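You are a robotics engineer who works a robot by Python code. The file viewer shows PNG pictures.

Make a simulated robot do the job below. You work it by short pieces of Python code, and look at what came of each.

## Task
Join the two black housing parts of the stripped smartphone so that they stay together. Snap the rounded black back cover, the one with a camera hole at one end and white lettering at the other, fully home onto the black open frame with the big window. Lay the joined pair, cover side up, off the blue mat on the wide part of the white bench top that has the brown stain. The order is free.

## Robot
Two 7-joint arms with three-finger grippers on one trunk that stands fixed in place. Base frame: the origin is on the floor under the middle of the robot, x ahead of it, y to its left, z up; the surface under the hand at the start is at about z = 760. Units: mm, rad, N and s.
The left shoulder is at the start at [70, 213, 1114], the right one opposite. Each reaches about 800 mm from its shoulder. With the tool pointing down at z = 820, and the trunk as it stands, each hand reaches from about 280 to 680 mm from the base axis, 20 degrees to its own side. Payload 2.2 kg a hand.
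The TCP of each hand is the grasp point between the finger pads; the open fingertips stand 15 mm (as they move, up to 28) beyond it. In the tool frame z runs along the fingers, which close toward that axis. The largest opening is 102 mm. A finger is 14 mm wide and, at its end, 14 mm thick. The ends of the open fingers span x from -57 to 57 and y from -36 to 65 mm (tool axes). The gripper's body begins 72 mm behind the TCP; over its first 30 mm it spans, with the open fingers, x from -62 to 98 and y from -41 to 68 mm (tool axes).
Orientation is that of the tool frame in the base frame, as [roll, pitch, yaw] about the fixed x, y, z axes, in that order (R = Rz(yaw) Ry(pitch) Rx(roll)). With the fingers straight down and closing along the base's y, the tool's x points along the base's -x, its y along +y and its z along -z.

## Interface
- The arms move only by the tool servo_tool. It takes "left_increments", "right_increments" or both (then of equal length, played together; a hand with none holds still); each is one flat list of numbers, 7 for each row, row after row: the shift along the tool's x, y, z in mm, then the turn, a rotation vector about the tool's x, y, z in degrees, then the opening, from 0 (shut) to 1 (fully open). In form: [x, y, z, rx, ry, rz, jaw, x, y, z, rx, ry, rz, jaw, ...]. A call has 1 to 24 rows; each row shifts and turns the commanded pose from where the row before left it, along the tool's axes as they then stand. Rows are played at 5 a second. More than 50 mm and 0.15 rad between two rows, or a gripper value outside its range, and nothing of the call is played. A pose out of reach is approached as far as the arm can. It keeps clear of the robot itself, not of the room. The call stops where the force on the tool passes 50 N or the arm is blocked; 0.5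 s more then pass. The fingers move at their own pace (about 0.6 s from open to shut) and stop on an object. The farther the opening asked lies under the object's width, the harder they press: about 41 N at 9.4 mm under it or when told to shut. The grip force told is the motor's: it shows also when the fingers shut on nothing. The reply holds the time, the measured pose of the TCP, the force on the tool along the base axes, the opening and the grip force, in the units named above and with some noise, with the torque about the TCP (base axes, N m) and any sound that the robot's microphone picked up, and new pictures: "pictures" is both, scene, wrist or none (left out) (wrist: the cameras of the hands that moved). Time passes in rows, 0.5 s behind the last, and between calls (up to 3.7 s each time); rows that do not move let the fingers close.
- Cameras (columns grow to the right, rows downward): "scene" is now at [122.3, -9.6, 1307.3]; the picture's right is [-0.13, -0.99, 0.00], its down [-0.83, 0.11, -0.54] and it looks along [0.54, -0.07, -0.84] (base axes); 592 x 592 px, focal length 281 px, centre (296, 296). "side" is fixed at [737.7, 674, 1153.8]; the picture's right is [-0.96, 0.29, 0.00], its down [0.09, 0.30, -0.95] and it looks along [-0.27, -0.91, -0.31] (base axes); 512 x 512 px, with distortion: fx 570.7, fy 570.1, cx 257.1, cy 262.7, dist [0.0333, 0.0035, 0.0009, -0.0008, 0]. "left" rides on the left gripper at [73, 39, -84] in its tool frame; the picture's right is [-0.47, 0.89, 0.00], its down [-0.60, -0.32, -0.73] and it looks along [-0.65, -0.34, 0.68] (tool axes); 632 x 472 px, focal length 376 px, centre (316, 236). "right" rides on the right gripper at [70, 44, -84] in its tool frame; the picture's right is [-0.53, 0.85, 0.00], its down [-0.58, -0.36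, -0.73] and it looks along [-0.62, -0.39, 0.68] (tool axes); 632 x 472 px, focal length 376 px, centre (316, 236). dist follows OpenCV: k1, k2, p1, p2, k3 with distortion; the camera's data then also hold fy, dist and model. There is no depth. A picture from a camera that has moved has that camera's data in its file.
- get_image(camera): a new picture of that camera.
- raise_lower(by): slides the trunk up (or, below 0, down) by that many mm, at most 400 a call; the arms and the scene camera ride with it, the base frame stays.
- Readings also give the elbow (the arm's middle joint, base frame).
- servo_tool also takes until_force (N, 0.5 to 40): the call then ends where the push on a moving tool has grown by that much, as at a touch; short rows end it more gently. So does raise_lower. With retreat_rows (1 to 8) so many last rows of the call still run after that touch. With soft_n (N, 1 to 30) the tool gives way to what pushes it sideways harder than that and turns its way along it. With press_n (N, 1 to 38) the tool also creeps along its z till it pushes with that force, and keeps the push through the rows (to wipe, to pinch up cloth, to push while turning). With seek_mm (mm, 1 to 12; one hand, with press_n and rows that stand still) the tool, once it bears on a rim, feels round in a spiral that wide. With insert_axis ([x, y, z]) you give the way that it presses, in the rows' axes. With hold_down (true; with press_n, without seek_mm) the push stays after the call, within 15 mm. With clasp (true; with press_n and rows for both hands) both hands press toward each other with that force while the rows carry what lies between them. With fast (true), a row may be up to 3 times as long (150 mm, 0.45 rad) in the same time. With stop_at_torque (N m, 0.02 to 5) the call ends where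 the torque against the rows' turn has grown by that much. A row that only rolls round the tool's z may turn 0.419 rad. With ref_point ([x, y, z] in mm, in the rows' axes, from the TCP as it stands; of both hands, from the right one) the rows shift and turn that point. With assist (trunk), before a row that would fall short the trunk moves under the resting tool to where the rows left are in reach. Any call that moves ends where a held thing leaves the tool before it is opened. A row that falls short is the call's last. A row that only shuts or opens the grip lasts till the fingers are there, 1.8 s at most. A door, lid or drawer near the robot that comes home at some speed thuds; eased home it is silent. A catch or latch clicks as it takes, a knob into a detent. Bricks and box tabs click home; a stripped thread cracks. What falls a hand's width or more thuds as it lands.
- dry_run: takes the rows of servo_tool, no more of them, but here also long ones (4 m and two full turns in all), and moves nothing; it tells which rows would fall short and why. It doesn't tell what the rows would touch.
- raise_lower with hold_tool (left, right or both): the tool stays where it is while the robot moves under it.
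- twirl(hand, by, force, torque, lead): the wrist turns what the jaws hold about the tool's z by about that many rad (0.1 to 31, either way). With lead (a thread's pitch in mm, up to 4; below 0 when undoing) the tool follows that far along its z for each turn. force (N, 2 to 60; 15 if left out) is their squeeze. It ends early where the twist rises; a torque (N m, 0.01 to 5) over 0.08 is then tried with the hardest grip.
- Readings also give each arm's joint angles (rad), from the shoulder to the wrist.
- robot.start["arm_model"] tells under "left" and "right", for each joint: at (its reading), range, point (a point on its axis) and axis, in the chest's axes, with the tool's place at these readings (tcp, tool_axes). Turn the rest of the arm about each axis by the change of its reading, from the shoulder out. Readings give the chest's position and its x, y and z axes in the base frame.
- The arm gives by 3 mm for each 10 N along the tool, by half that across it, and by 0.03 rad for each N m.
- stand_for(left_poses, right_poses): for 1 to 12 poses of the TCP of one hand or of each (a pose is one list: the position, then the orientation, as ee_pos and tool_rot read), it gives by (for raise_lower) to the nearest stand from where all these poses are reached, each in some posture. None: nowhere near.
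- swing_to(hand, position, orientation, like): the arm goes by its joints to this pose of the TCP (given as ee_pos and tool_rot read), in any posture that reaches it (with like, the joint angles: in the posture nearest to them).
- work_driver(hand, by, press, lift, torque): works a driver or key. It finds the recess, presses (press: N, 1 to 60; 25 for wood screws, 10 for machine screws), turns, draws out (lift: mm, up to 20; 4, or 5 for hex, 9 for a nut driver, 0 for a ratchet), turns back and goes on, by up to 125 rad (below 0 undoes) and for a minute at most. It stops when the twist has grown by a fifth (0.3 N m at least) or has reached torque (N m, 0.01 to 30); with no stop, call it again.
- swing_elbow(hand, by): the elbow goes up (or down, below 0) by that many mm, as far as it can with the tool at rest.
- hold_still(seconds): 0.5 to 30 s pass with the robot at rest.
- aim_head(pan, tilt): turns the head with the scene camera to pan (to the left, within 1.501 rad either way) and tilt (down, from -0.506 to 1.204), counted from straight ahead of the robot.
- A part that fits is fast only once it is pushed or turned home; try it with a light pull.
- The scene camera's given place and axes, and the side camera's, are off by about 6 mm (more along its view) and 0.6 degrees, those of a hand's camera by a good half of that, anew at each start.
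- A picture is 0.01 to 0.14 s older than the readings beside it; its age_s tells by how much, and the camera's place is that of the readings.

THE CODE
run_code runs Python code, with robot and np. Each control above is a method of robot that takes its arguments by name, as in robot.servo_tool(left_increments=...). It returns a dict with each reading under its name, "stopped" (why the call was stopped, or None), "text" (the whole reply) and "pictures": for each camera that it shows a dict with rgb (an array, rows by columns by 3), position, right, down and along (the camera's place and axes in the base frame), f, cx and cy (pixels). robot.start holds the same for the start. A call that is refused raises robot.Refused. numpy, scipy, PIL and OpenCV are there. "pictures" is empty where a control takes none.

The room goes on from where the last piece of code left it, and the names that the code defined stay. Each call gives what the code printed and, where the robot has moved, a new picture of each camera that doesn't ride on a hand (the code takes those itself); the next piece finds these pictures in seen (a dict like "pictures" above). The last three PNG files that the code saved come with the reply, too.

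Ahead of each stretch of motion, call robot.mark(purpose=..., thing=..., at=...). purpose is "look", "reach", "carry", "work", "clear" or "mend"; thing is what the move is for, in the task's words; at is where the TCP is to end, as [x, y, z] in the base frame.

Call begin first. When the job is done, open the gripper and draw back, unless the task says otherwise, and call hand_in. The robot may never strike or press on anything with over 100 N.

Request:
begin()

```text
The code runs in /workdir/runs/start0.
time: 0.0
left_ee_pos: [554.3, 169.2, 1021.0]
left_tool_rot: [-3.141, 0.001, -3.14]
left_ft_force: [0.2, 0.1, 0.5]
left_moment: [0.01, 0.0, 0.0]
left_finger_gap: 99.7
left_grip_force: 0.1
left_joint angles: [1.712, 0.511, -1.395, 1.269, -1.524, 1.841, -2.367]
left_elbow: [345.1, 337.0, 1160.3]
right_ee_pos: [535.0, -201.8, 1080.9]
right_tool_rot: [3.141, 0.0, -3.139]
right_ft_force: [0.4, 0.1, 0.5]
right_moment: [-0.02, 0.04, 0.05]
right_finger_gap: 99.8
right_grip_force: 0.1
right_joint angles: [1.766, 0.572, -1.269, 1.29, -1.518, 2.005, -2.389]
right_elbow: [329.9, -354.2, 1170.9]
trunk travel left (down, up): [-652.0, 288.0]
chest position: [0.6, -1.3, 1113.7]
chest axes: [[1.0, -0.0002, 0.0], [0.0002, 1.0, 0.0], [0.0, 0.0, 1.0]]
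head pan, tilt: [-0.131, 1.0]
at 0 s; pictures: scene, side
```

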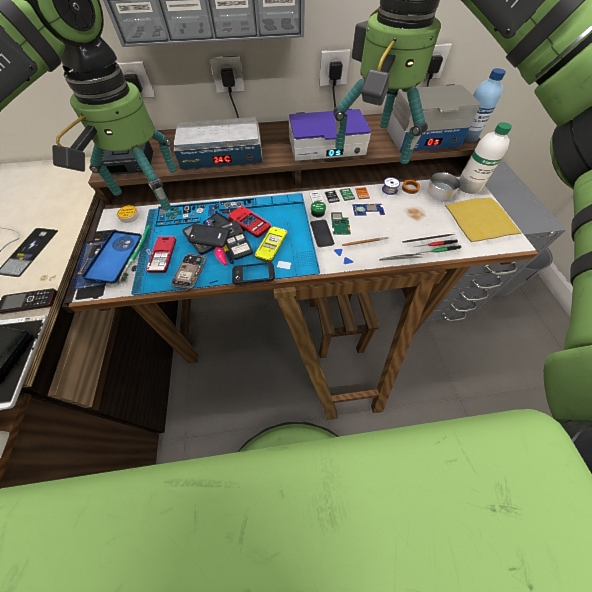

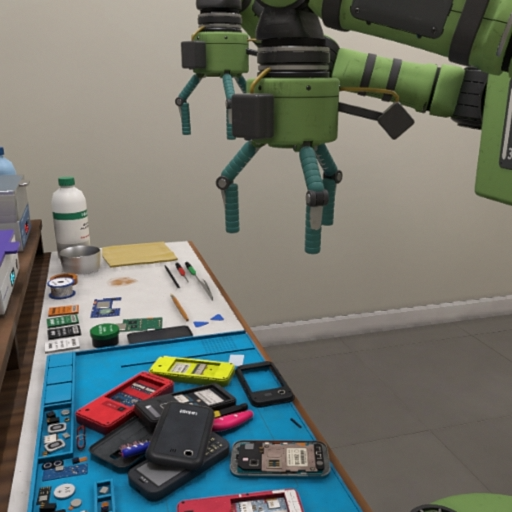

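```python
from PIL import Image
import cv2
print(robot.start.keys())
pics={}
for c in ['scene','side','left','right']:
    r=robot.get_image(camera=c)
    p=r['pictures'][c]; pics[c]=p
    print(c,{k:v for k,v in p.items() if k!='rgb'})
def crop(p,box,s,name):
    im=Image.fromarray(p['rgb']).crop(box)
    im=im.resize((int(im.width*s),int(im.height*s)),Image.LANCZOS); im.save(name)
crop(pics['scene'],(130,180,330,310),6,'a.png')
crop(pics['side'],(60,330,340,512),4,'b.png')
Image.fromarray(np.hstack([pics['left']['rgb'],pics['right']['rgb']])).save('c.png')
print(robot.start['arm_model'])
```

```text
dict_keys(['stopped', 'text', 'time', 'left_ee_pos', 'left_tool_rot', 'left_ft_force', 'left_moment', 'left_finger_gap', 'left_grip_force', 'left_joint angles', 'left_elbow', 'right_ee_pos', 'right_tool_rot', 'right_ft_force', 'right_moment', 'right_finger_gap', 'right_grip_force', 'right_joint angles', 'right_elbow', 'trunk travel left (down, up)', 'chest position', 'chest axes', 'head pan, tilt', 'pictures', 'arm_model'])
scene {'position': array([ 122.3,   -9.6, 1307.3]), 'right': array([-0.1315, -0.9913,  0.    ]), 'down': array([-0.8338,  0.1106, -0.5409]), 'along': array([ 0.5362, -0.0711, -0.8411]), 'f': 280.8, 'cx': 296.0, 'cy': 296.0, 'age_s': 0.041}
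side {'position': array([ 737.7,  674. , 1153.8]), 'right': array([-0.9581,  0.2865,  0.    ]), 'down': array([ 0.0883,  0.2951, -0.9514]), 'along': array([-0.2726, -0.9115, -0.308 ]), 'f': 570.7, 'cx': 257.1, 'cy': 262.7, 'fy': 570.1, 'dist': array([ 0.0333,  0.0035,  0.0009, -0.0008,  0.    ]), 'model': 'radial', 'age_s': 0.095}
left {'position': array([ 482.9,  206.9, 1105.9]), 'right': array([4.642e-01, 8.857e-01, 2.000e-04]), 'down': array([ 0.6046, -0.317 ,  0.7307]), 'along': array([ 0.6473, -0.3391, -0.6826]), 'f': 376.4, 'cx': 316.0, 'cy': 236.0, 'age_s': 0.023}
right {'position': array([ 465.3, -157. , 1164.9]), 'right': array([5.341e-01, 8.454e-01, 3.000e-04]), 'down': array([ 0.5766, -0.3646,  0.7312]), 'along': array([ 0.6182, -0.3904, -0.6822]), 'f': 376.4, 'cx': 316.0, 'cy': 236.0, 'age_s': 0.035}
{'left': {'at': [1.71147, 0.51086, -1.39434, 1.2692, -1.52367, 1.84097, -2.36597], 'range': [[-1.15192, 2.96706], [-0.40143, 2.56563], [-2.56563, 2.56563], [0.03491, 2.51327], [-2.86234, 2.86234], [-2.00713, 2.00713], [-3.00197, 3.00197]], 'point': [[70.0, 146.2, 0.0], [70.0, 213.3, 0.0], [148.2, 257.5, 11.1], [343.5, 336.0, 43.8], [424.6, 296.7, 68.9], [554.9, 168.9, 119.4], [554.9, 168.9, 64.4]], 'axis': [[0.0, -1.0, 0.0], [-0.1402, 0.0, 0.9901], [-0.8637, -0.4889, -0.1223], [0.223, -0.1531, -0.9627], [-0.688, 0.6749, -0.2667], [0.7003, 0.7138, -0.0003], [0.0003, 0.0001, 1.0]], 'slides': [False, False, False, False, False, False, False], 'tcp': [554.8, 168.9, -94.1], 'tool_axes': [[-1.0, 0.0002, 0.0003], [0.0002, 1.0, -0.0001], [-0.0003, -0.0001, -1.0]]}, 'right': {'at': [1.76558, 0.57334, -1.26903, 1.28945, -1.51844, 2.00556, -2.38848], 'range': [[-1.15192, 2.96706], [-0.40143, 2.56563], [-2.56563, 2.56563], [0.03491, 2.51327], [-2.86234, 2.86234], [-2.00713,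 2.00713], [-3.00197, 3.00197]], 'point': [[70.0, -146.2, 0.0], [70.0, -213.3, 0.0], [144.6, -262.4, 14.7], [331.5, -353.8, 60.3], [409.7, -320.0, 99.2], [534.9, -202.6, 179.1], [534.9, -202.6, 124.1]], 'axis': [[0.0, -1.0, 0.0], [0.1936, 0.0, -0.9811], [0.8242, -0.5424, 0.1626], [-0.343, -0.2498, 0.9055], [0.6616, 0.62, 0.4217], [-0.6838, 0.7297, 0.0], [0.0004, 0.0004, -1.0]], 'slides': [False, False, False, False, False, False, False], 'tcp': [535.0, -202.5, -34.4], 'tool_axes': [[-1.0, 0.0001, -0.0004], [0.0001, 1.0, 0.0004], [0.0004, 0.0004, -1.0]]}}
at 0 s; pictures: a.png, b.png, c.png
```

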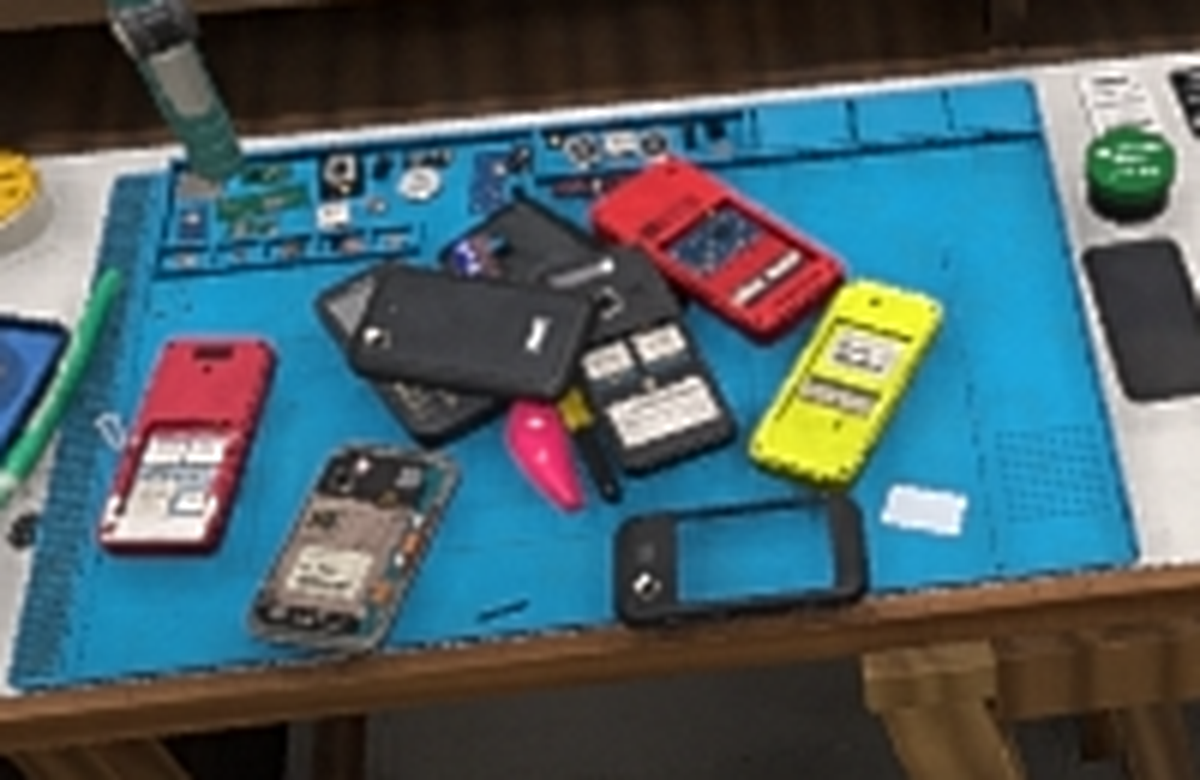

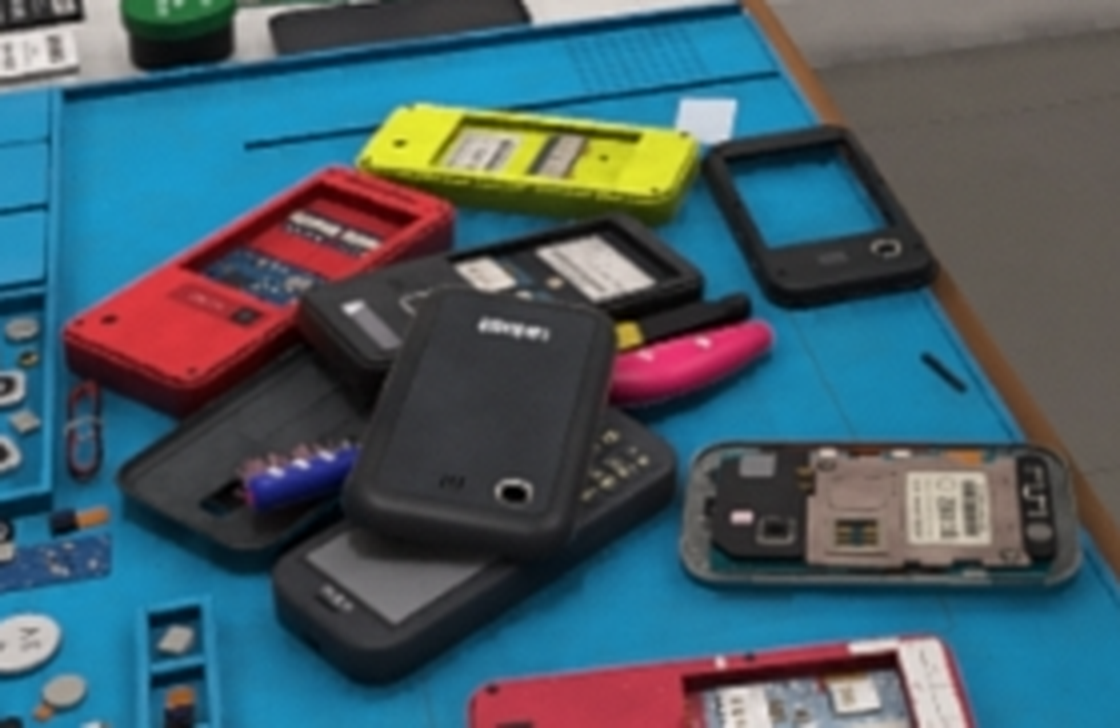

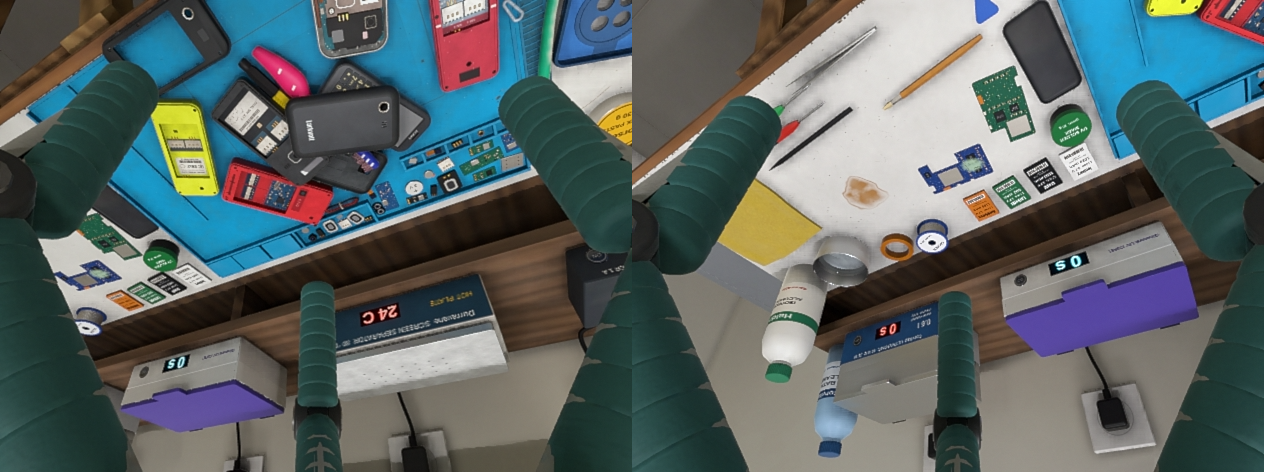

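```python
def avg(c,n=6):
    ps=[robot.get_image(camera=c)['pictures'][c] for i in range(n)]
    p=dict(ps[0]); p['rgb']=np.mean([q['rgb'].astype(float) for q in ps],0).round().astype(np.uint8)
    for k in ['position','right','down','along']: p[k]=np.mean([q[k] for q in ps],0)
    return p
P0={c:avg(c) for c in ['scene','side','left','right']}
from PIL import ImageDraw
def crop(p,box,s,name,grid=10,pts=None,lines=None):
    im=Image.fromarray(p['rgb']).crop(box)
    im=im.resize((int(im.width*s),int(im.height*s)),Image.BICUBIC)
    d=ImageDraw.Draw(im)
    if grid:
        for x in range((box[0]//grid+1)*grid,box[2],grid):
            X=(x-box[0]+.5)*s; d.line([(X,0),(X,8)],fill=(255,255,0)); d.text((X+2,8),str(x),fill=(255,255,0))
        for y in range((box[1]//grid+1)*grid,box[3],grid):
            Y=(y-box[1]+.5)*s; d.line([(0,Y),(8,Y)],fill=(255,255,0)); d.text((10,Y-5),str(y),fill=(255,255,0))
    f=lambda q:((q[0]-box[0]+.5)*s,(q[1]-box[1]+.5)*s)
    if pts is not None:
        for q in pts:
            X,Y=f(q); d.ellipse([X-3,Y-3,X+3,Y+3],outline=(255,0,0))
    if lines is not None:
        for L in lines: d.line([f(q) for q in L],fill=(255,255,0))
    im.save(name)
def ray(p,uv):
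    u,v=uv
    x=(u-p['cx'])/p['f']; y=(v-p['cy'])/p.get('fy',p['f'])
    if 'dist' in p:
        K=np.array([[p['f'],0,p['cx']],[0,p['fy'],p['cy']],[0,0,1]])
        x,y=cv2.undistortPoints(np.array([[[u,v]]],float),K,np.array(p['dist']))[0,0]
    d=x*p['right']+y*p['down']+p['along']; return np.array(p['position']),d/np.linalg.norm(d)
def onz(p,uv,z):
    o,d=ray(p,uv); return o+d*(z-o[2])/d[2]
def proj(p,X):
    X=np.atleast_2d(X).astype(float)-p['position']
    c=np.stack([X@p['right'],X@p['down'],X@p['along']],1)
    K=np.array([[p['f'],0,p['cx']],[0,p.get('fy',p['f']),p['cy']],[0,0,1]])
    return cv2.projectPoints(c,np.zeros(3),np.zeros(3),K,np.array(p.get('dist',np.zeros(5))))[0][:,0]
def tri(obs):
    A=np.zeros((3,3));b=np.zeros(3)
    for p,uv in obs:
        o,d=ray(p,uv); M=np.eye(3)-np.outer(d,d); A+=M;b+=M@o
    X=np.linalg.solve(A,b)
    return X,[ (proj(p,X)[0]-uv).round(1) for p,uv in obs]
crop(P0['left'],(200,30,450,220),5,'a.png')
crop(P0['left'],(90,0,250,120),7,'b.png')
crop(P0['side'],(120,350,310,500),6,'c.png')
```

```text
at 0 s; pictures: a.png, b.png, c.png
```

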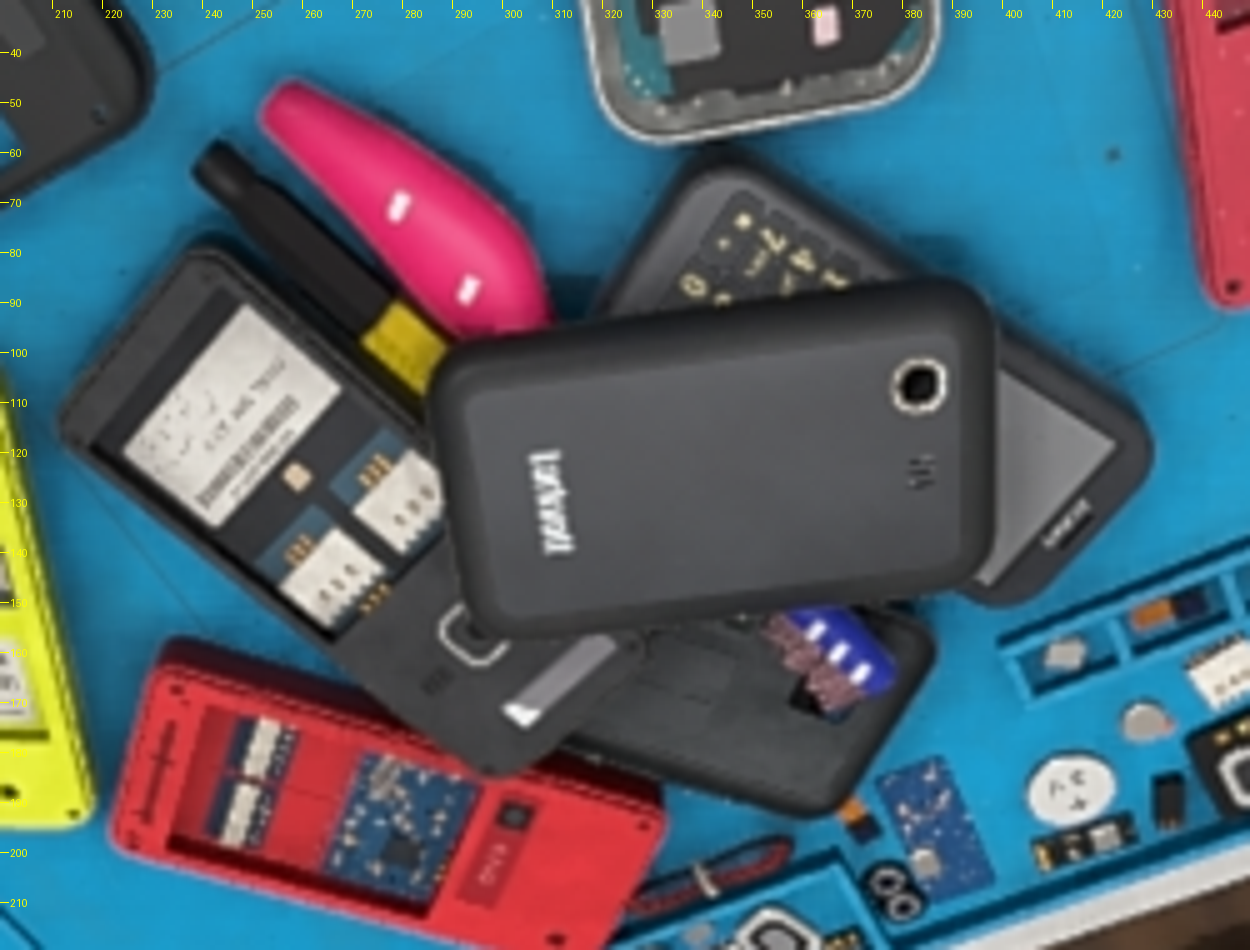

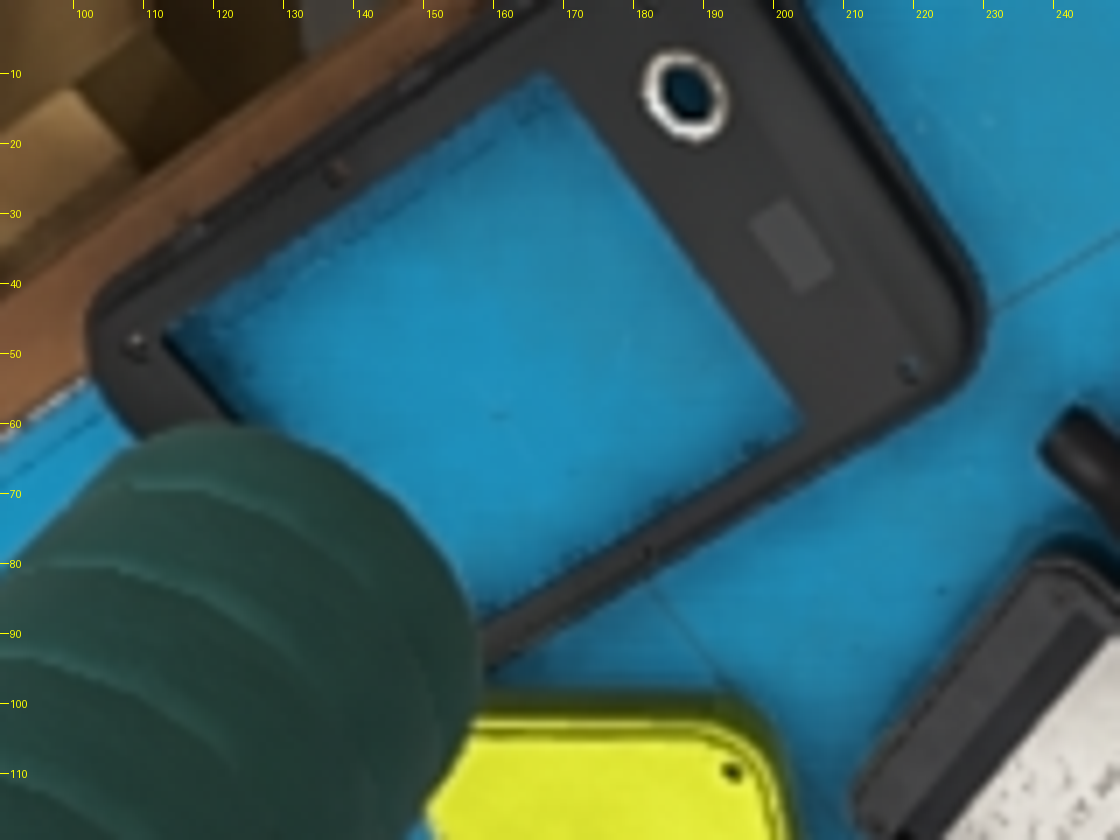

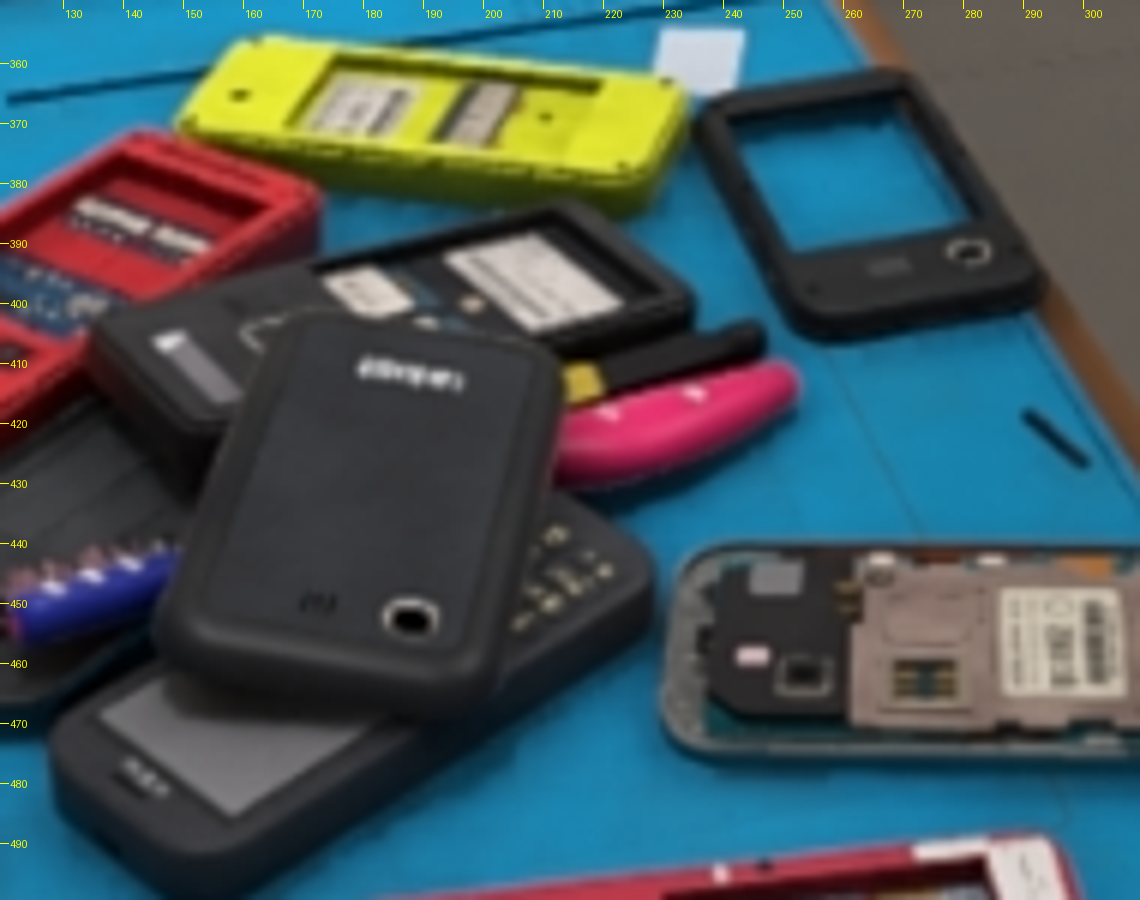

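```python
crop(P0['scene'],(170,200,300,295),9,'a.png')
crop(P0['scene'],(300,170,540,290),5,'b.png')
crop(P0['right'],(100,0,500,280),3,'c.png',grid=20)
```

```text
at 0 s; pictures: a.png, b.png, c.png
```

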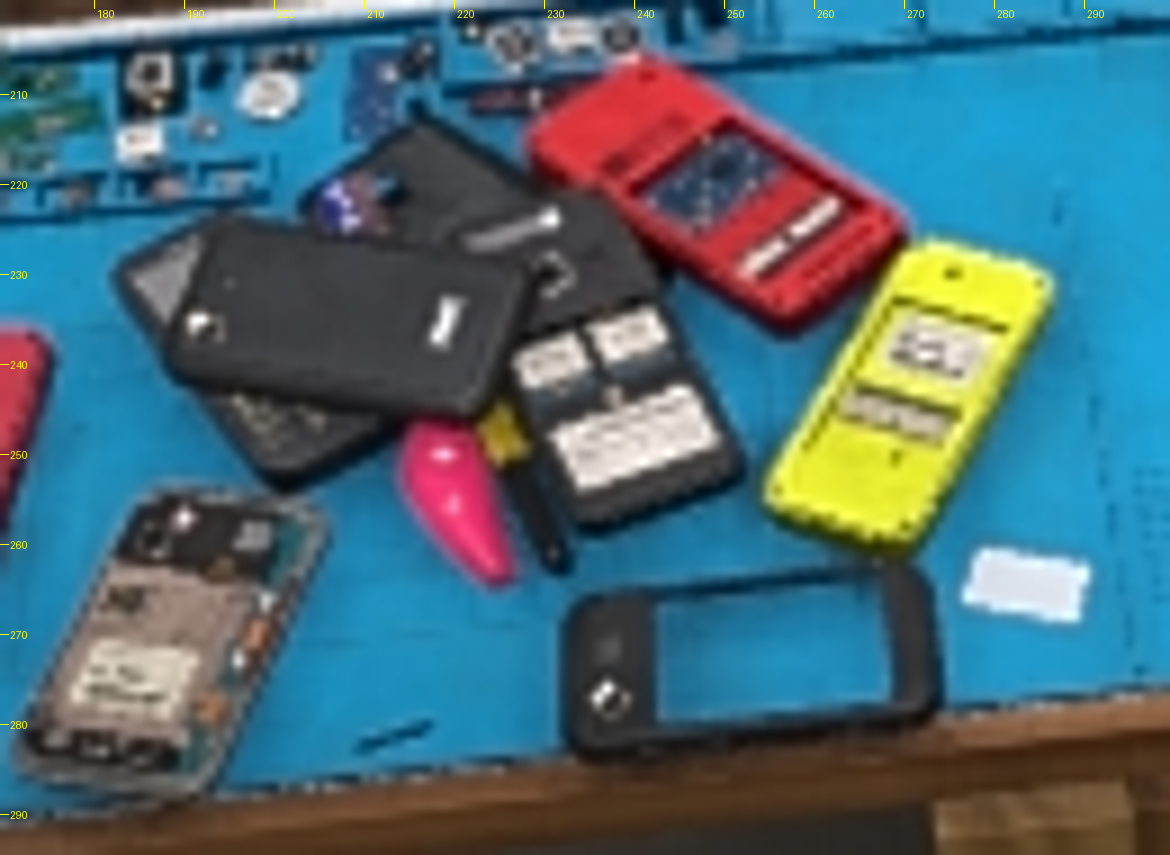

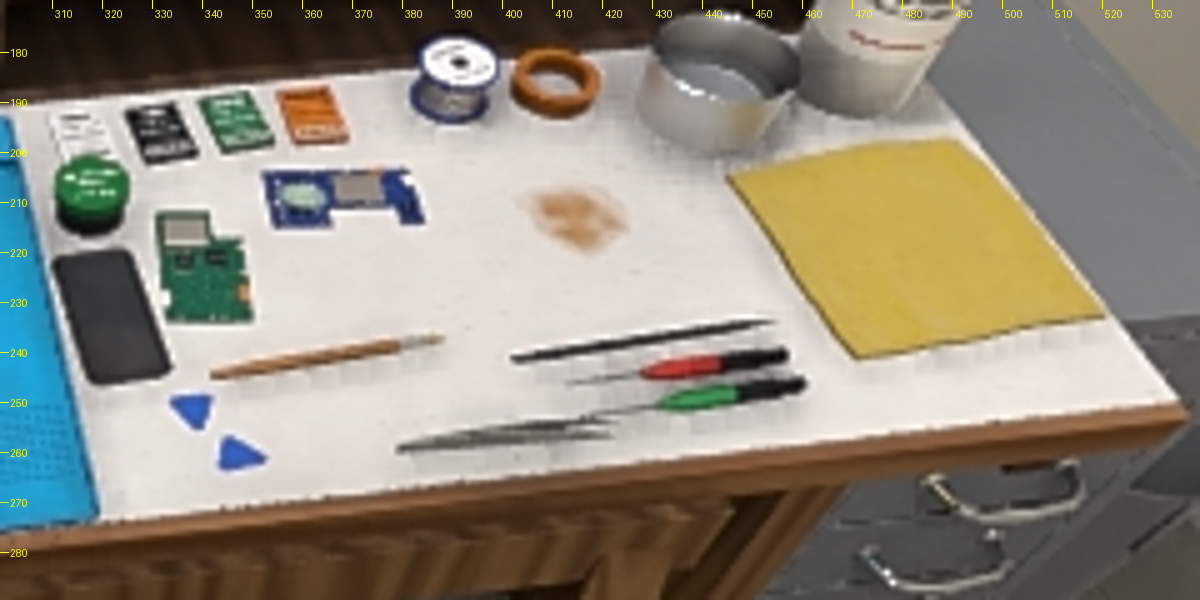

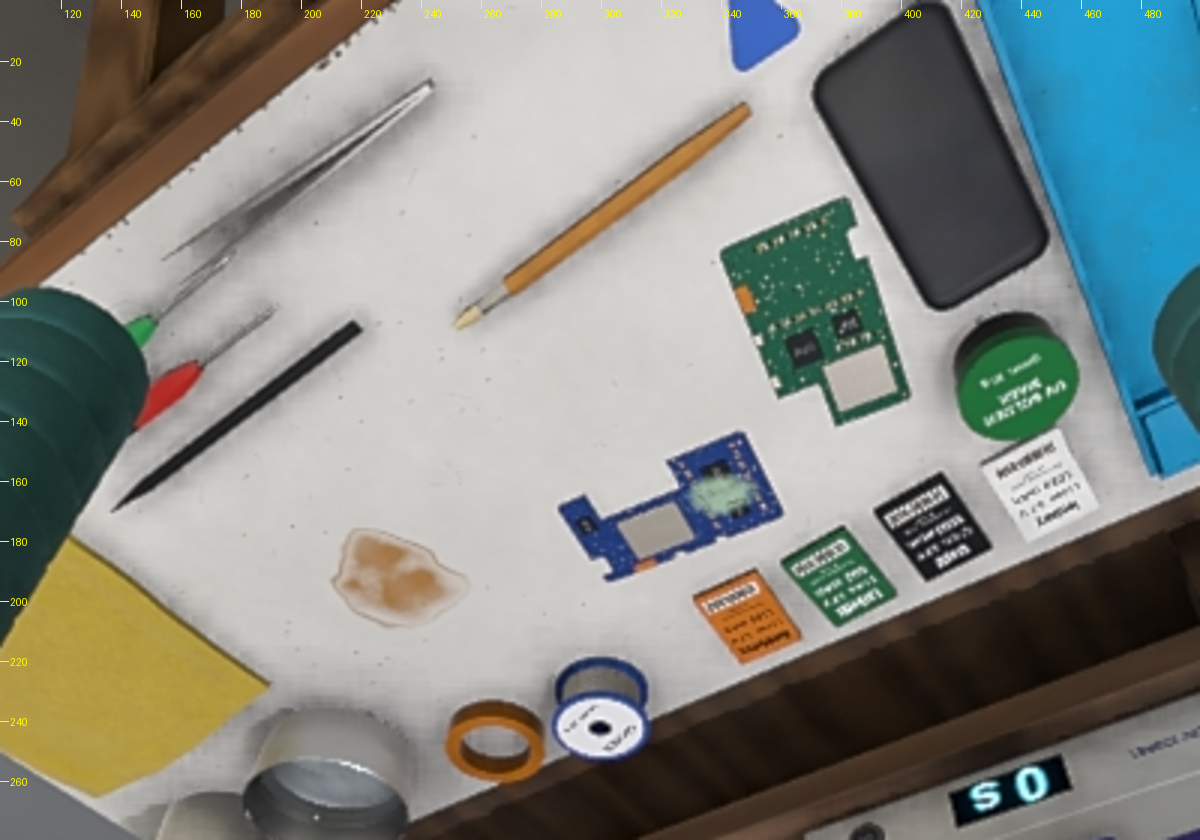

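```python
S,D,L,Rr=P0['scene'],P0['side'],P0['left'],P0['right']
F={
'c_hole':{'left':(383.3,106.5),'side':(188,452.5),'scene':(192.3,235.7)},
'c_let':{'left':(309.7,129.7),'side':(188.2,411.8),'scene':(219.2,235.2)},
'c_spk':{'left':(383.7,123.7),'side':(172.5,450)},
'f_ring':{'left':(187.5,13.2),'side':(280.8,391.3),'scene':(237.2,276.9)},
'f_spk':{'left':(202.6,34.6),'side':(267.7,393.8),'scene':(237.2,271.5)},
'f_w1':{'left':(167.8,9.8),'side':(282,386.3),'scene':(242.6,280)},
'f_w2':{'left':(204.5,59.6),'side':(251.2,391.5),'scene':(242.2,265.8)},
'f_w3':{'left':(112.4,47.4),'side':(269,364.2),'scene':(268.8,277.6)},
'mark':{'left':(303.5,172.1),'side':(147.5,406.7),'scene':(230.5,223.6)},
'coin':{'left':(413.7,187.3),'side':(64.3,490.8),'scene':(199.4,210.2)},
'pad':{'left':(258.9,124.9),'side':(198.2,400),'scene':(237.7,243.3)},
'stain':{'right':(230,192),'scene':(414,213),'side':(122,281)},
'spool':{'right':(299.5,242),'scene':(391.3,182)},
'pick':{'right':(347,23),'scene':(339.3,255)},
'brush':{'right':(251,108),'scene':(388,237)},
'spud':{'right':(219,108),'scene':(402,241)},
}
for k,v in F.items():
    X,e=tri([(P0[c],np.array(uv)) for c,uv in v.items()]); print(k,X.round(1),e)
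```

```text
c_hole [662.  182.5 792.3] [array([1. , 3.6]), array([1.5, 0.1]), array([0.2, 0.8])]
c_let [650.  114.3 796.1] [array([1.5, 3.4]), array([ 1. , -0.4]), array([0.1, 1.1])]
c_spk [676.5 176.2 792.8] [array([-0.2,  2.4]), array([1.7, 1.2])]
f_ring [525.5  74.5 779.8] [array([4. , 5.2]), array([ 1.4, -1.4]), array([0.2, 1.3])]
f_spk [542.8  74.3 778.7] [array([3.4, 4.3]), array([ 1.3, -1.2]), array([0.3, 1.1])]
f_w1 [517.6  61.8 777.8] [array([4.9, 6.2]), array([ 2.8, -0.9]), array([0.6, 0.8])]
f_w2 [559.9  61.9 777.4] [array([3.5, 4.6]), array([ 1.9, -0.8]), array([0.4, 1. ])]
f_w3 [516.4   1.2 778.3] [array([4.4, 4.6]), array([ 2.1, -0.8]), array([0.4, 0.7])]
mark [691.9  85.5 793.1] [array([2.3, 2.4]), array([ 1.3, -0.5]), array([0.5, 0.8])]
coin [782.9 177.2 771.4] [array([0.5, 2. ]), array([0.9, 0.3]), array([0.1, 0.6])]
pad [630.1  70.4 782.3] [array([2.4, 2.9]), array([ 1.3, -0.7]), array([0.4, 0.9])]
stain [ 688.  -424.1  773.1] [array([ 6.9, -0.8]), array([2.8, 0.9]), array([ 0.1, -1.2])]
spool [ 771.9 -370.2  822.9] [array([ 4.2, -2.7]), array([ 2.5, -0.8])]
pick [ 599.8 -196.2  733.7] [array([ 6. , -1.2]), array([2.3, 0.5])]
brush [ 599.3 -316.2  788.8] [array([ 5.9, -3. ]), array([ 2.9, -0.5])]
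spud [ 579.9 -344.7  790.9] [array([ 5., -3.]), array([ 2.6, -0.6])]
at 0 s; pictures: none, as the robot has not moved
```

```python
def ortho(p,z,xr,yr,s):
    xs=np.arange(xr[1],xr[0],-1/s); ys=np.arange(yr[1],yr[0],-1/s)
    Y,X=np.meshgrid(ys,xs)
    uv=proj(p,np.stack([X.ravel(),Y.ravel(),np.full(X.size,z)],1)).reshape(X.shape+(2,)).astype(np.float32)
    return cv2.remap(p['rgb'],uv[...,0],uv[...,1],cv2.INTER_CUBIC)
ims=[ortho(P0[c],765,(480,860),(-560,380),1.0) for c in ['scene','side','left','right']]
Image.fromarray(np.vstack([np.hstack(ims[:2]),np.hstack(ims[2:])])).save('a.png')
crop(P0['side'],(170,60,420,270),4.5,'b.png')
crop(P0['side'],(30,230,260,370),5.5,'c.png')
```

```text
at 0 s; pictures: a.png, b.png, c.png
```

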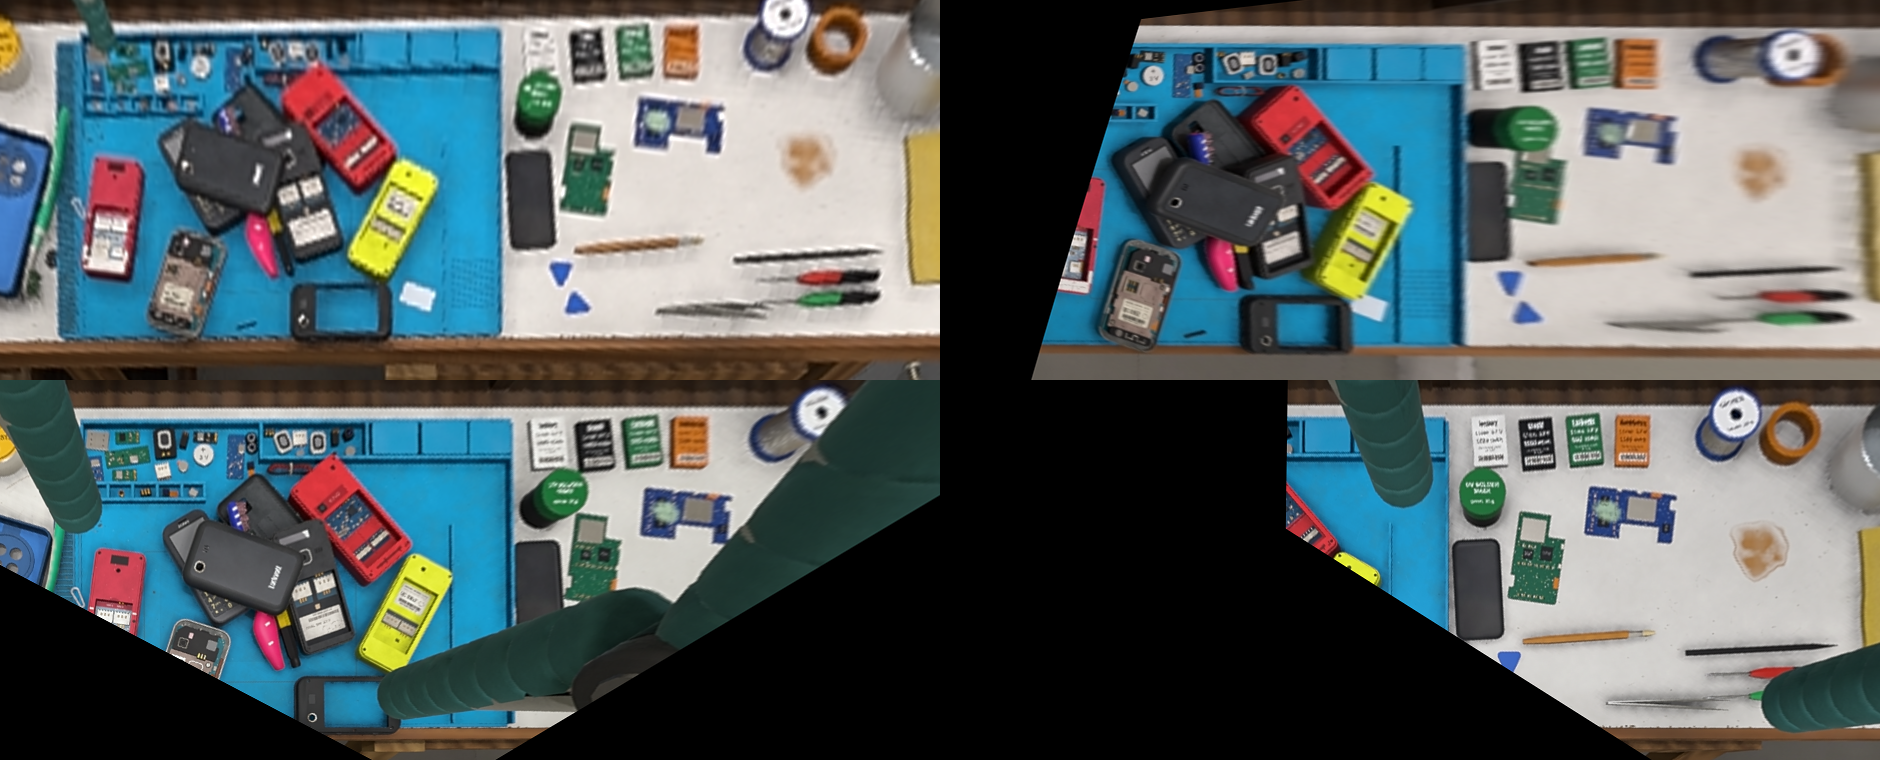

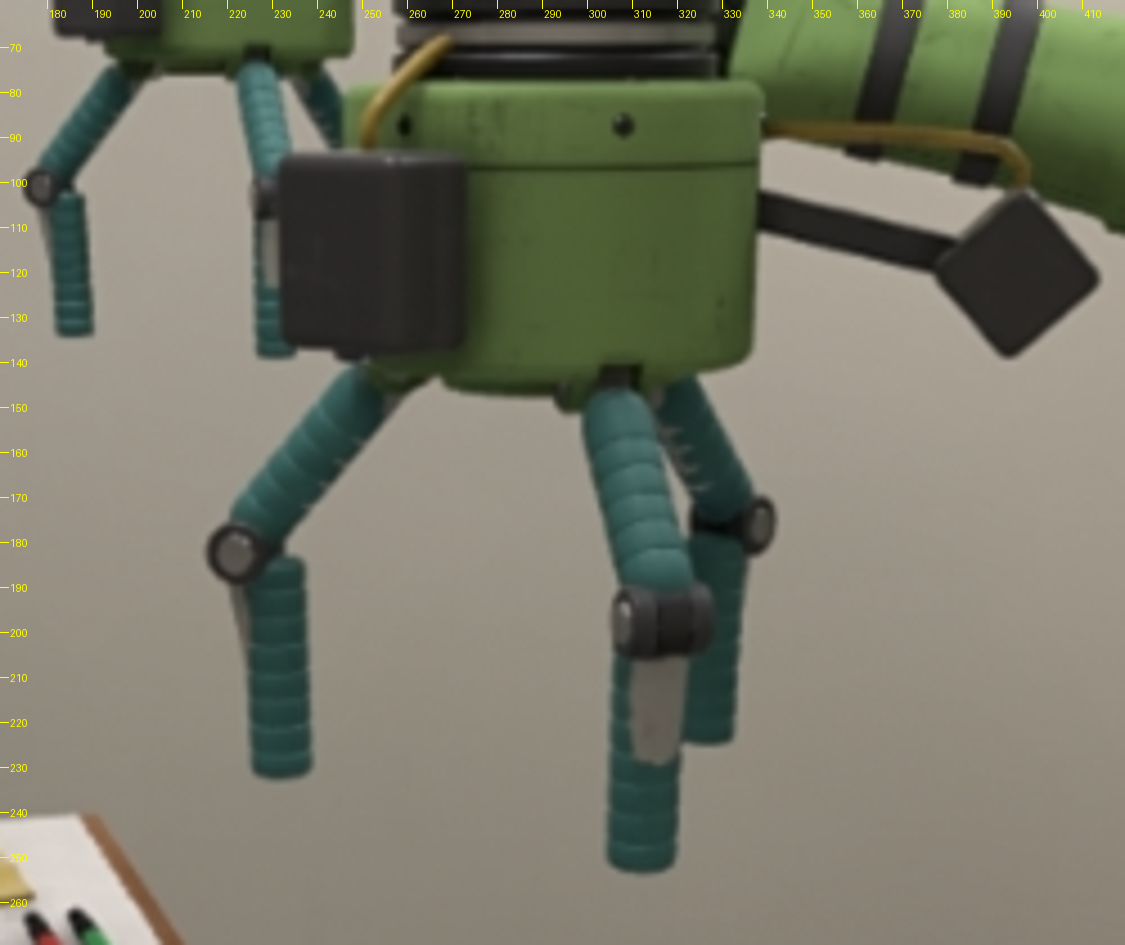

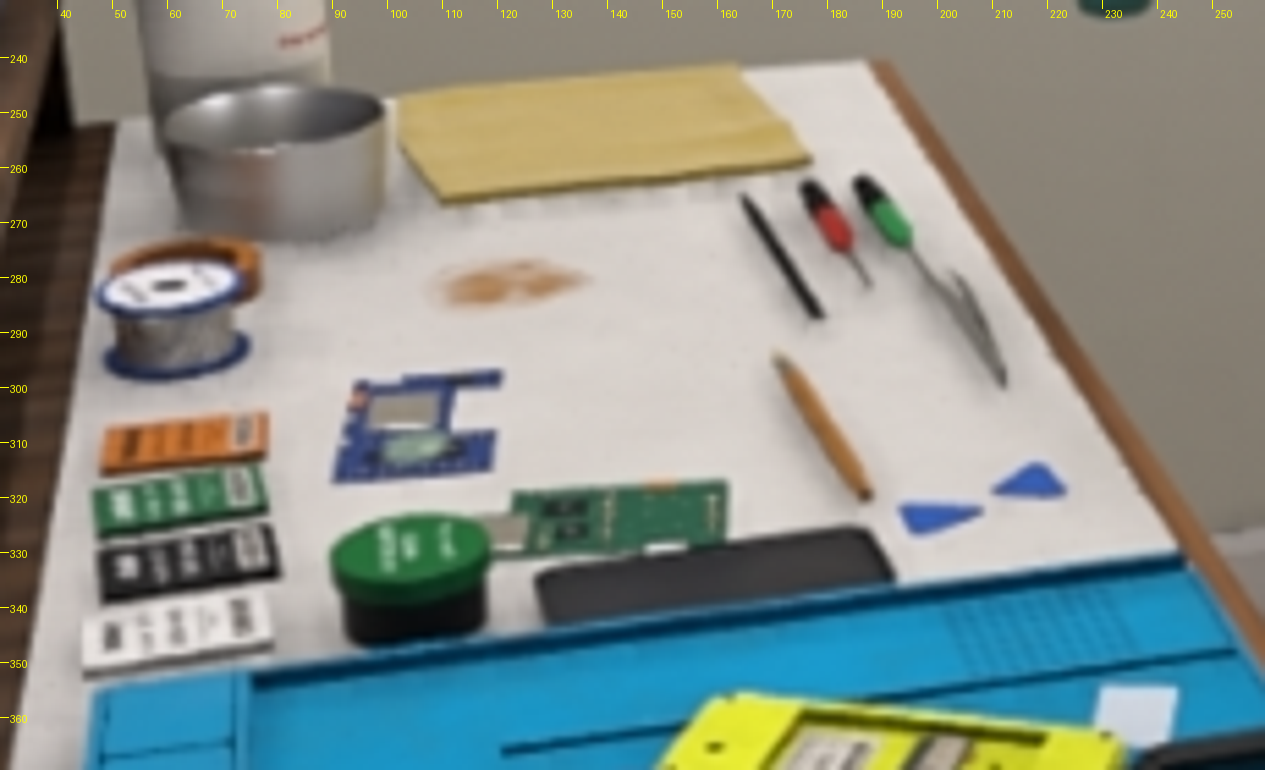

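```python
from scipy.spatial.transform import Rotation as Rot
from scipy.optimize import least_squares
O=dict(zip(['scene','side','left','right'],ims))
def o2w(u,v,z=765): return np.array([860-v,380-u,z])
def match(a,b,uv,h=14,sr=22):
    u,v=uv; T=O[a][v-h:v+h+1,u-h:u+h+1]
    v0=max(v-h-sr,0);u0=max(u-h-sr,0)
    W=O[b][v0:v+h+sr+1,u0:u+h+sr+1]
    T=cv2.GaussianBlur(T,(0,0),1.2);W=cv2.GaussianBlur(W,(0,0),1.0)
    m=cv2.matchTemplate(W,T,cv2.TM_CCOEFF_NORMED); _,mx,_,(x,y)=cv2.minMaxLoc(m)
    if 0<x<m.shape[1]-1 and 0<y<m.shape[0]-1:
        dx=.5*(m[y,x-1]-m[y,x+1])/(m[y,x-1]-2*mx+m[y,x+1]); dy=.5*(m[y-1,x]-m[y+1,x])/(m[y-1,x]-2*mx+m[y+1,x])
        return (u0+x+dx+h,v0+y+dy+h),mx
    return None,0
G={}
seeds=[('left',(204,75),['scene','side']),('left',(165,60),['scene','side']),('left',(284,60),['scene','side']),('left',(317,60),['scene','side']),('left',(125,82),['scene']),('left',(78,218),['scene']),
('left',(421,75),['scene','side']),('left',(505,78),['scene','side','right']),
('right',(1607-940,131),['scene','side','left']),('right',(1645-940,128),['scene','side','left']),('right',(1632-940,75),['scene','side','left']),('right',(1583-940,75),['scene','side','left']),('right',(1537-940,78),['scene','side','left']),
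('right',(1550-940,215),['scene','side']),('right',(1509-940,277),['scene','side']),('right',(1690-940,272),['scene','side']),('right',(1530-940,260),['scene','side']),('right',(1830-940,267),['scene','side']),('right',(1666-940,153),['scene','side']),
('scene',(418,297),['side']),('scene',(247,326),['side']),('scene',(577,303),['side'])]
for i,(a,uv,bs) in enumerate(seeds):
    g={a:tuple(proj(P0[a],o2w(*uv))[0])}
    for b in bs:
        q,m=match(a,b,uv)
        if m>0.75: g[b]=tuple(proj(P0[b],o2w(*q))[0])
        print(i,a,b,None if q is None else (np.array(q)-uv).round(1),round(m,2),end=' | ')
    print()
    if len(g)>1: G['g%d'%i]=g
for k in ['stain','pick','brush','spud','coin']: F.pop(k,None)
F['spool']['side']=(60.4,281.5)
ALL={**F,**G}
def adj(p,x):
    q=dict(p); R=Rot.from_rotvec(x[3:]).as_matrix()
    q['position']=p['position']+x[:3]
    for k in ['right','down','along']: q[k]=R@p[k]
    return q
known=[('side',(232.2,231.1),(604,140.5,1006)),('side',(312.2,251.7),(554.3,226.5,1006)),('side',(326.2,223.7),(504.6,140.5,1006)),('side',(186.2,133.5),(584.7,-230.5,1065.9)),('side',(231,138.2),(535,-144.5,1065.9))]
cams=['scene','side','left','right']; keys=list(ALL)
X0=np.array([tri([(P0[c],np.array(uv)) for c,uv in ALL[k].items()])[0] for k in keys])
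def res(x):
    C={c:adj(P0[c],x[6*i:6*i+6]) for i,c in enumerate(cams)}
    X=x[24:].reshape(-1,3); r=[]
    for k,Xk in zip(keys,X):
        for c,uv in ALL[k].items(): r+=list((proj(C[c],Xk)[0]-uv)/0.5)
    for c,uv,Xk in known: r+=list((proj(C[c],np.array(Xk))[0]-uv)/1.0)
    for i,c in enumerate(cams):
        s=1 if i<2 else .55
        r+=list(x[6*i:6*i+3]/(4*s))+list(x[6*i+3:6*i+6]/(0.007*s))
    return np.array(r)
sol=least_squares(res,np.r_[np.zeros(24),X0.ravel()],loss='soft_l1',x_scale='jac')
print(sol.x[:24].reshape(4,6).round(4), np.sqrt(np.mean(sol.fun**2)))
C0={c:adj(P0[c],sol.x[6*i:6*i+6]) for i,c in enumerate(cams)}
for k,Xk in zip(keys,sol.x[24:].reshape(-1,3)): print(k,Xk.round(1),[(c,(proj(C0[c],Xk)[0]-uv).round(1).tolist()) for c,uv in ALL[k].items()])
for c,uv,Xk in known: print((proj(C0[c],np.array(Xk))[0]-uv).round(1),(proj(P0[c],np.array(Xk))[0]-uv).round(1))
```

```text
0 left scene [-2.9 -7.8] 0.96 | 0 left side [10.2  0.9] 0.92 | 
1 left scene [-1.8 -8.3] 0.87 | 1 left side [ 1.9 14. ] 0.16 | 
2 left scene [-4.9 -8.4] 0.86 | 2 left side [9.9 2. ] 0.82 | 
3 left scene [-4.7 -8.8] 0.74 | 3 left side [9.2 2.2] 0.75 | 
4 left scene [ 0.  -6.3] 0.73 | 
5 left scene [ -0.9 -11.3] 0.51 | 
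6 left scene [-11.2  -9.9] 0.87 | 6 left side [14.1  5.1] 0.74 | 
7 left scene [-10.8 -10.8] 0.96 | 7 left side [11.4  6.7] 0.9 | 7 left right [-2.5 -2. ] 0.86 | 
8 right scene [-10.2 -10.1] 0.95 | 8 right side [2.1 2. ] 0.86 | 8 right left [-2.4  0.8] 0.96 | 
9 right scene [-11.4  -9.1] 0.85 | 9 right side [3.4 1.9] 0.89 | 9 right left [-3.6  1.2] 0.9 | 
10 right scene [-11.   -9.8] 0.83 | 10 right side [7.5 2.6] 0.59 | 10 right left [-1.6  1.1] 0.94 | 
11 right scene [-9.3 -9.3] 0.89 | 11 right side [6.3 3. ] 0.69 | 11 right left [-0.6  1.3] 0.94 | 
12 right scene [-9.  -9.3] 0.89 | 12 right side [7.2 2.8] 0.71 | 12 right left [-0.   1.3] 0.96 | 
13 right scene [-10.1  -8.6] 0.98 | 13 right side [ 1. -0.] 0.98 | 
14 right scene [11.6 20.9] 0.69 | 14 right side [ 4.9 -1.7] 0.65 | 
15 right scene [-11.3 -12.4] 0.95 | 15 right side [4.9 1.8] 0.98 | 
16 right scene [ -8.4 -10.3] 0.89 | 16 right side [2.6 1.3] 0.92 | 
17 right scene [-16.3 -14. ] 0.41 | 17 right side None 0 | 
18 right scene [-11.5  -9.9] 0.98 | 18 right side [-0.  1.] 0.96 | 
19 scene side [12.6 11. ] 0.89 | 
20 scene side [7.5 8.9] 0.93 | 
21 scene side [9.2 9.6] 0.96 | 
[[-5.6003e+00 -5.0746e+00  1.2680e-01  3.2000e-03  2.6000e-03 -3.9000e-03]
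 [ 1.0250e-01  6.5340e-01 -6.2780e-01  3.5000e-03 -5.0000e-04  2.0000e-03]
 [ 6.2321e+00 -2.4245e+00 -6.3715e+00 -1.0000e-03 -5.0000e-04 -3.9000e-03]
 [ 2.7624e+00  1.8039e+00 -5.6337e+00  2.3000e-03  4.0000e-04  5.0000e-03]] 0.600822221283168
c_hole [664.1 179.5 786.8] [('left', [-0.0, -0.0]), ('side', [-0.0, 0.0]), ('scene', [-0.0, -0.1])]
c_let [652.  111.4 790.3] [('left', [-0.1, -0.0]), ('side', [-0.2, -0.0]), ('scene', [-0.4, 0.2])]
c_spk [678.9 174.1 789.2] [('left', [-0.0, 0.0]), ('side', [0.0, 0.0])]
f_ring [527.2  70.9 772.3] [('left', [0.1, -0.1]), ('side', [-0.2, -0.2]), ('scene', [0.1, 0.2])]
f_spk [544.9  70.7 771.6] [('left', [0.0, -0.2]), ('side', [-0.4, -0.1]), ('scene', [0.0, -0.1])]
f_w1 [518.6  58.1 770.5] [('left', [0.1, 0.2]), ('side', [1.7, 0.1]), ('scene', [0.4, -0.1])]
f_w2 [561.7  58.2 770.2] [('left', [0.0, 0.2]), ('side', [0.5, 0.1]), ('scene', [0.1, -0.1])]
f_w3 [517.9  -3.1 770.5] [('left', [-0.0, 0.2]), ('side', [0.8, 0.3]), ('scene', [0.1, -0.4])]
mark [694.4  81.4 786.5] [('left', [0.2, -0.0]), ('side', [0.0, -0.1]), ('scene', [0.3, 0.1])]
pad [632.4  66.7 775.7] [('left', [0.0, -0.1]), ('side', [-0.1, -0.1]), ('scene', [0.0, -0.0])]
spool [ 803.2 -392.1  787.6] [('right', [0.1, -0.1]), ('scene', [0.2, 0.2]), ('side', [-0.1, -0.2])]
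g0 [784.9 172.6 766.1] [('left', [-0.1, 0.1]), ('scene', [-0.1, -0.2]), ('side', [0.1, 0.1])]
g1 [801.5 210.9 764.2] [('left', [-0.0, 0.1]), ('scene', [-0.1, 0.1])]
g2 [798.8  94.5 766.5] [('left', [-0.0, -0.0]), ('scene', [-0.1, -0.1]), ('side', [-0.0, 0.0])]
g6 [779.3 -35.8 771.3] [('left', [-0.0, -0.1]), ('scene', [0.1, -0.3])]
g7 [ 777.8 -118.9  769.5] [('left', [-0.2, -0.1]), ('scene', [0.0, -0.1]), ('side', [-1.0, -0.2]), ('right', [0.0, -0.4])]
g8 [ 729.3 -281.6  763.6] [('right', [-0.0, 0.1]), ('scene', [-0.1, 0.2]), ('side', [-0.0, -0.2]), ('left', [0.0, -0.2])]
g9 [ 732.4 -319.   763.4] [('right', [0.0, -0.0]), ('scene', [0.0, -0.1]), ('side', [0.1, 0.2]), ('left', [-0.1, 0.1])]
g10 [ 783.1 -305.2  765.3] [('right', [-0.0, -0.0]), ('scene', [-0.0, 0.0]), ('left', [0.0, 0.1])]
g11 [ 782.4 -257.   766. ] [('right', [-0.1, 0.0]), ('scene', [-0.4, -0.0]), ('left', [0.0, 0.0])]
g12 [ 779.  -211.7  766.5] [('right', [-0.1, 0.0]), ('scene', [-0.3, -0.0]), ('left', [-0.0, -0.0])]
g13 [ 646.8 -225.9  762.2] [('right', [0.1, 0.2]), ('scene', [0.1, -0.1]), ('side', [0.4, 0.2])]
g15 [ 590.  -363.6  764.4] [('right', [0.2, -0.0]), ('scene', [0.3, 0.1]), ('side', [-0.0, -0.1])]
g16 [ 601.5 -206.1  763.4] [('right', [-0.0, 0.1]), ('scene', [-0.2, 0.3]), ('side', [0.0, -0.1])]
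g18 [ 708.5 -340.4  762.3] [('right', [0.1, -0.0]), ('scene', [0.1, 0.1]), ('side', [-0.0, -0.0])]
g19 [555.2 -43.1 764.9] [('scene', [0.0, -0.1]), ('side', [0.0, 0.0])]
g20 [527.3 128.7 763.6] [('scene', [-0.2, 0.3]), ('side', [-0.1, -0.1])]
g21 [ 550.  -202.3  762.3] [('scene', [-0.0, 0.1]), ('side', [-0.0, -0.0])]
[1.  0.1] [0.  2.9]
[-0.4 -0.5] [-1.2  2.4]
[-0.6  0.5] [-1.5  3.2]
[-0.1  0.8] [-1.2  3.4]
[-0.7  0.8] [-1.7  3.4]
at 0 s; pictures: none, as the robot has not moved
```

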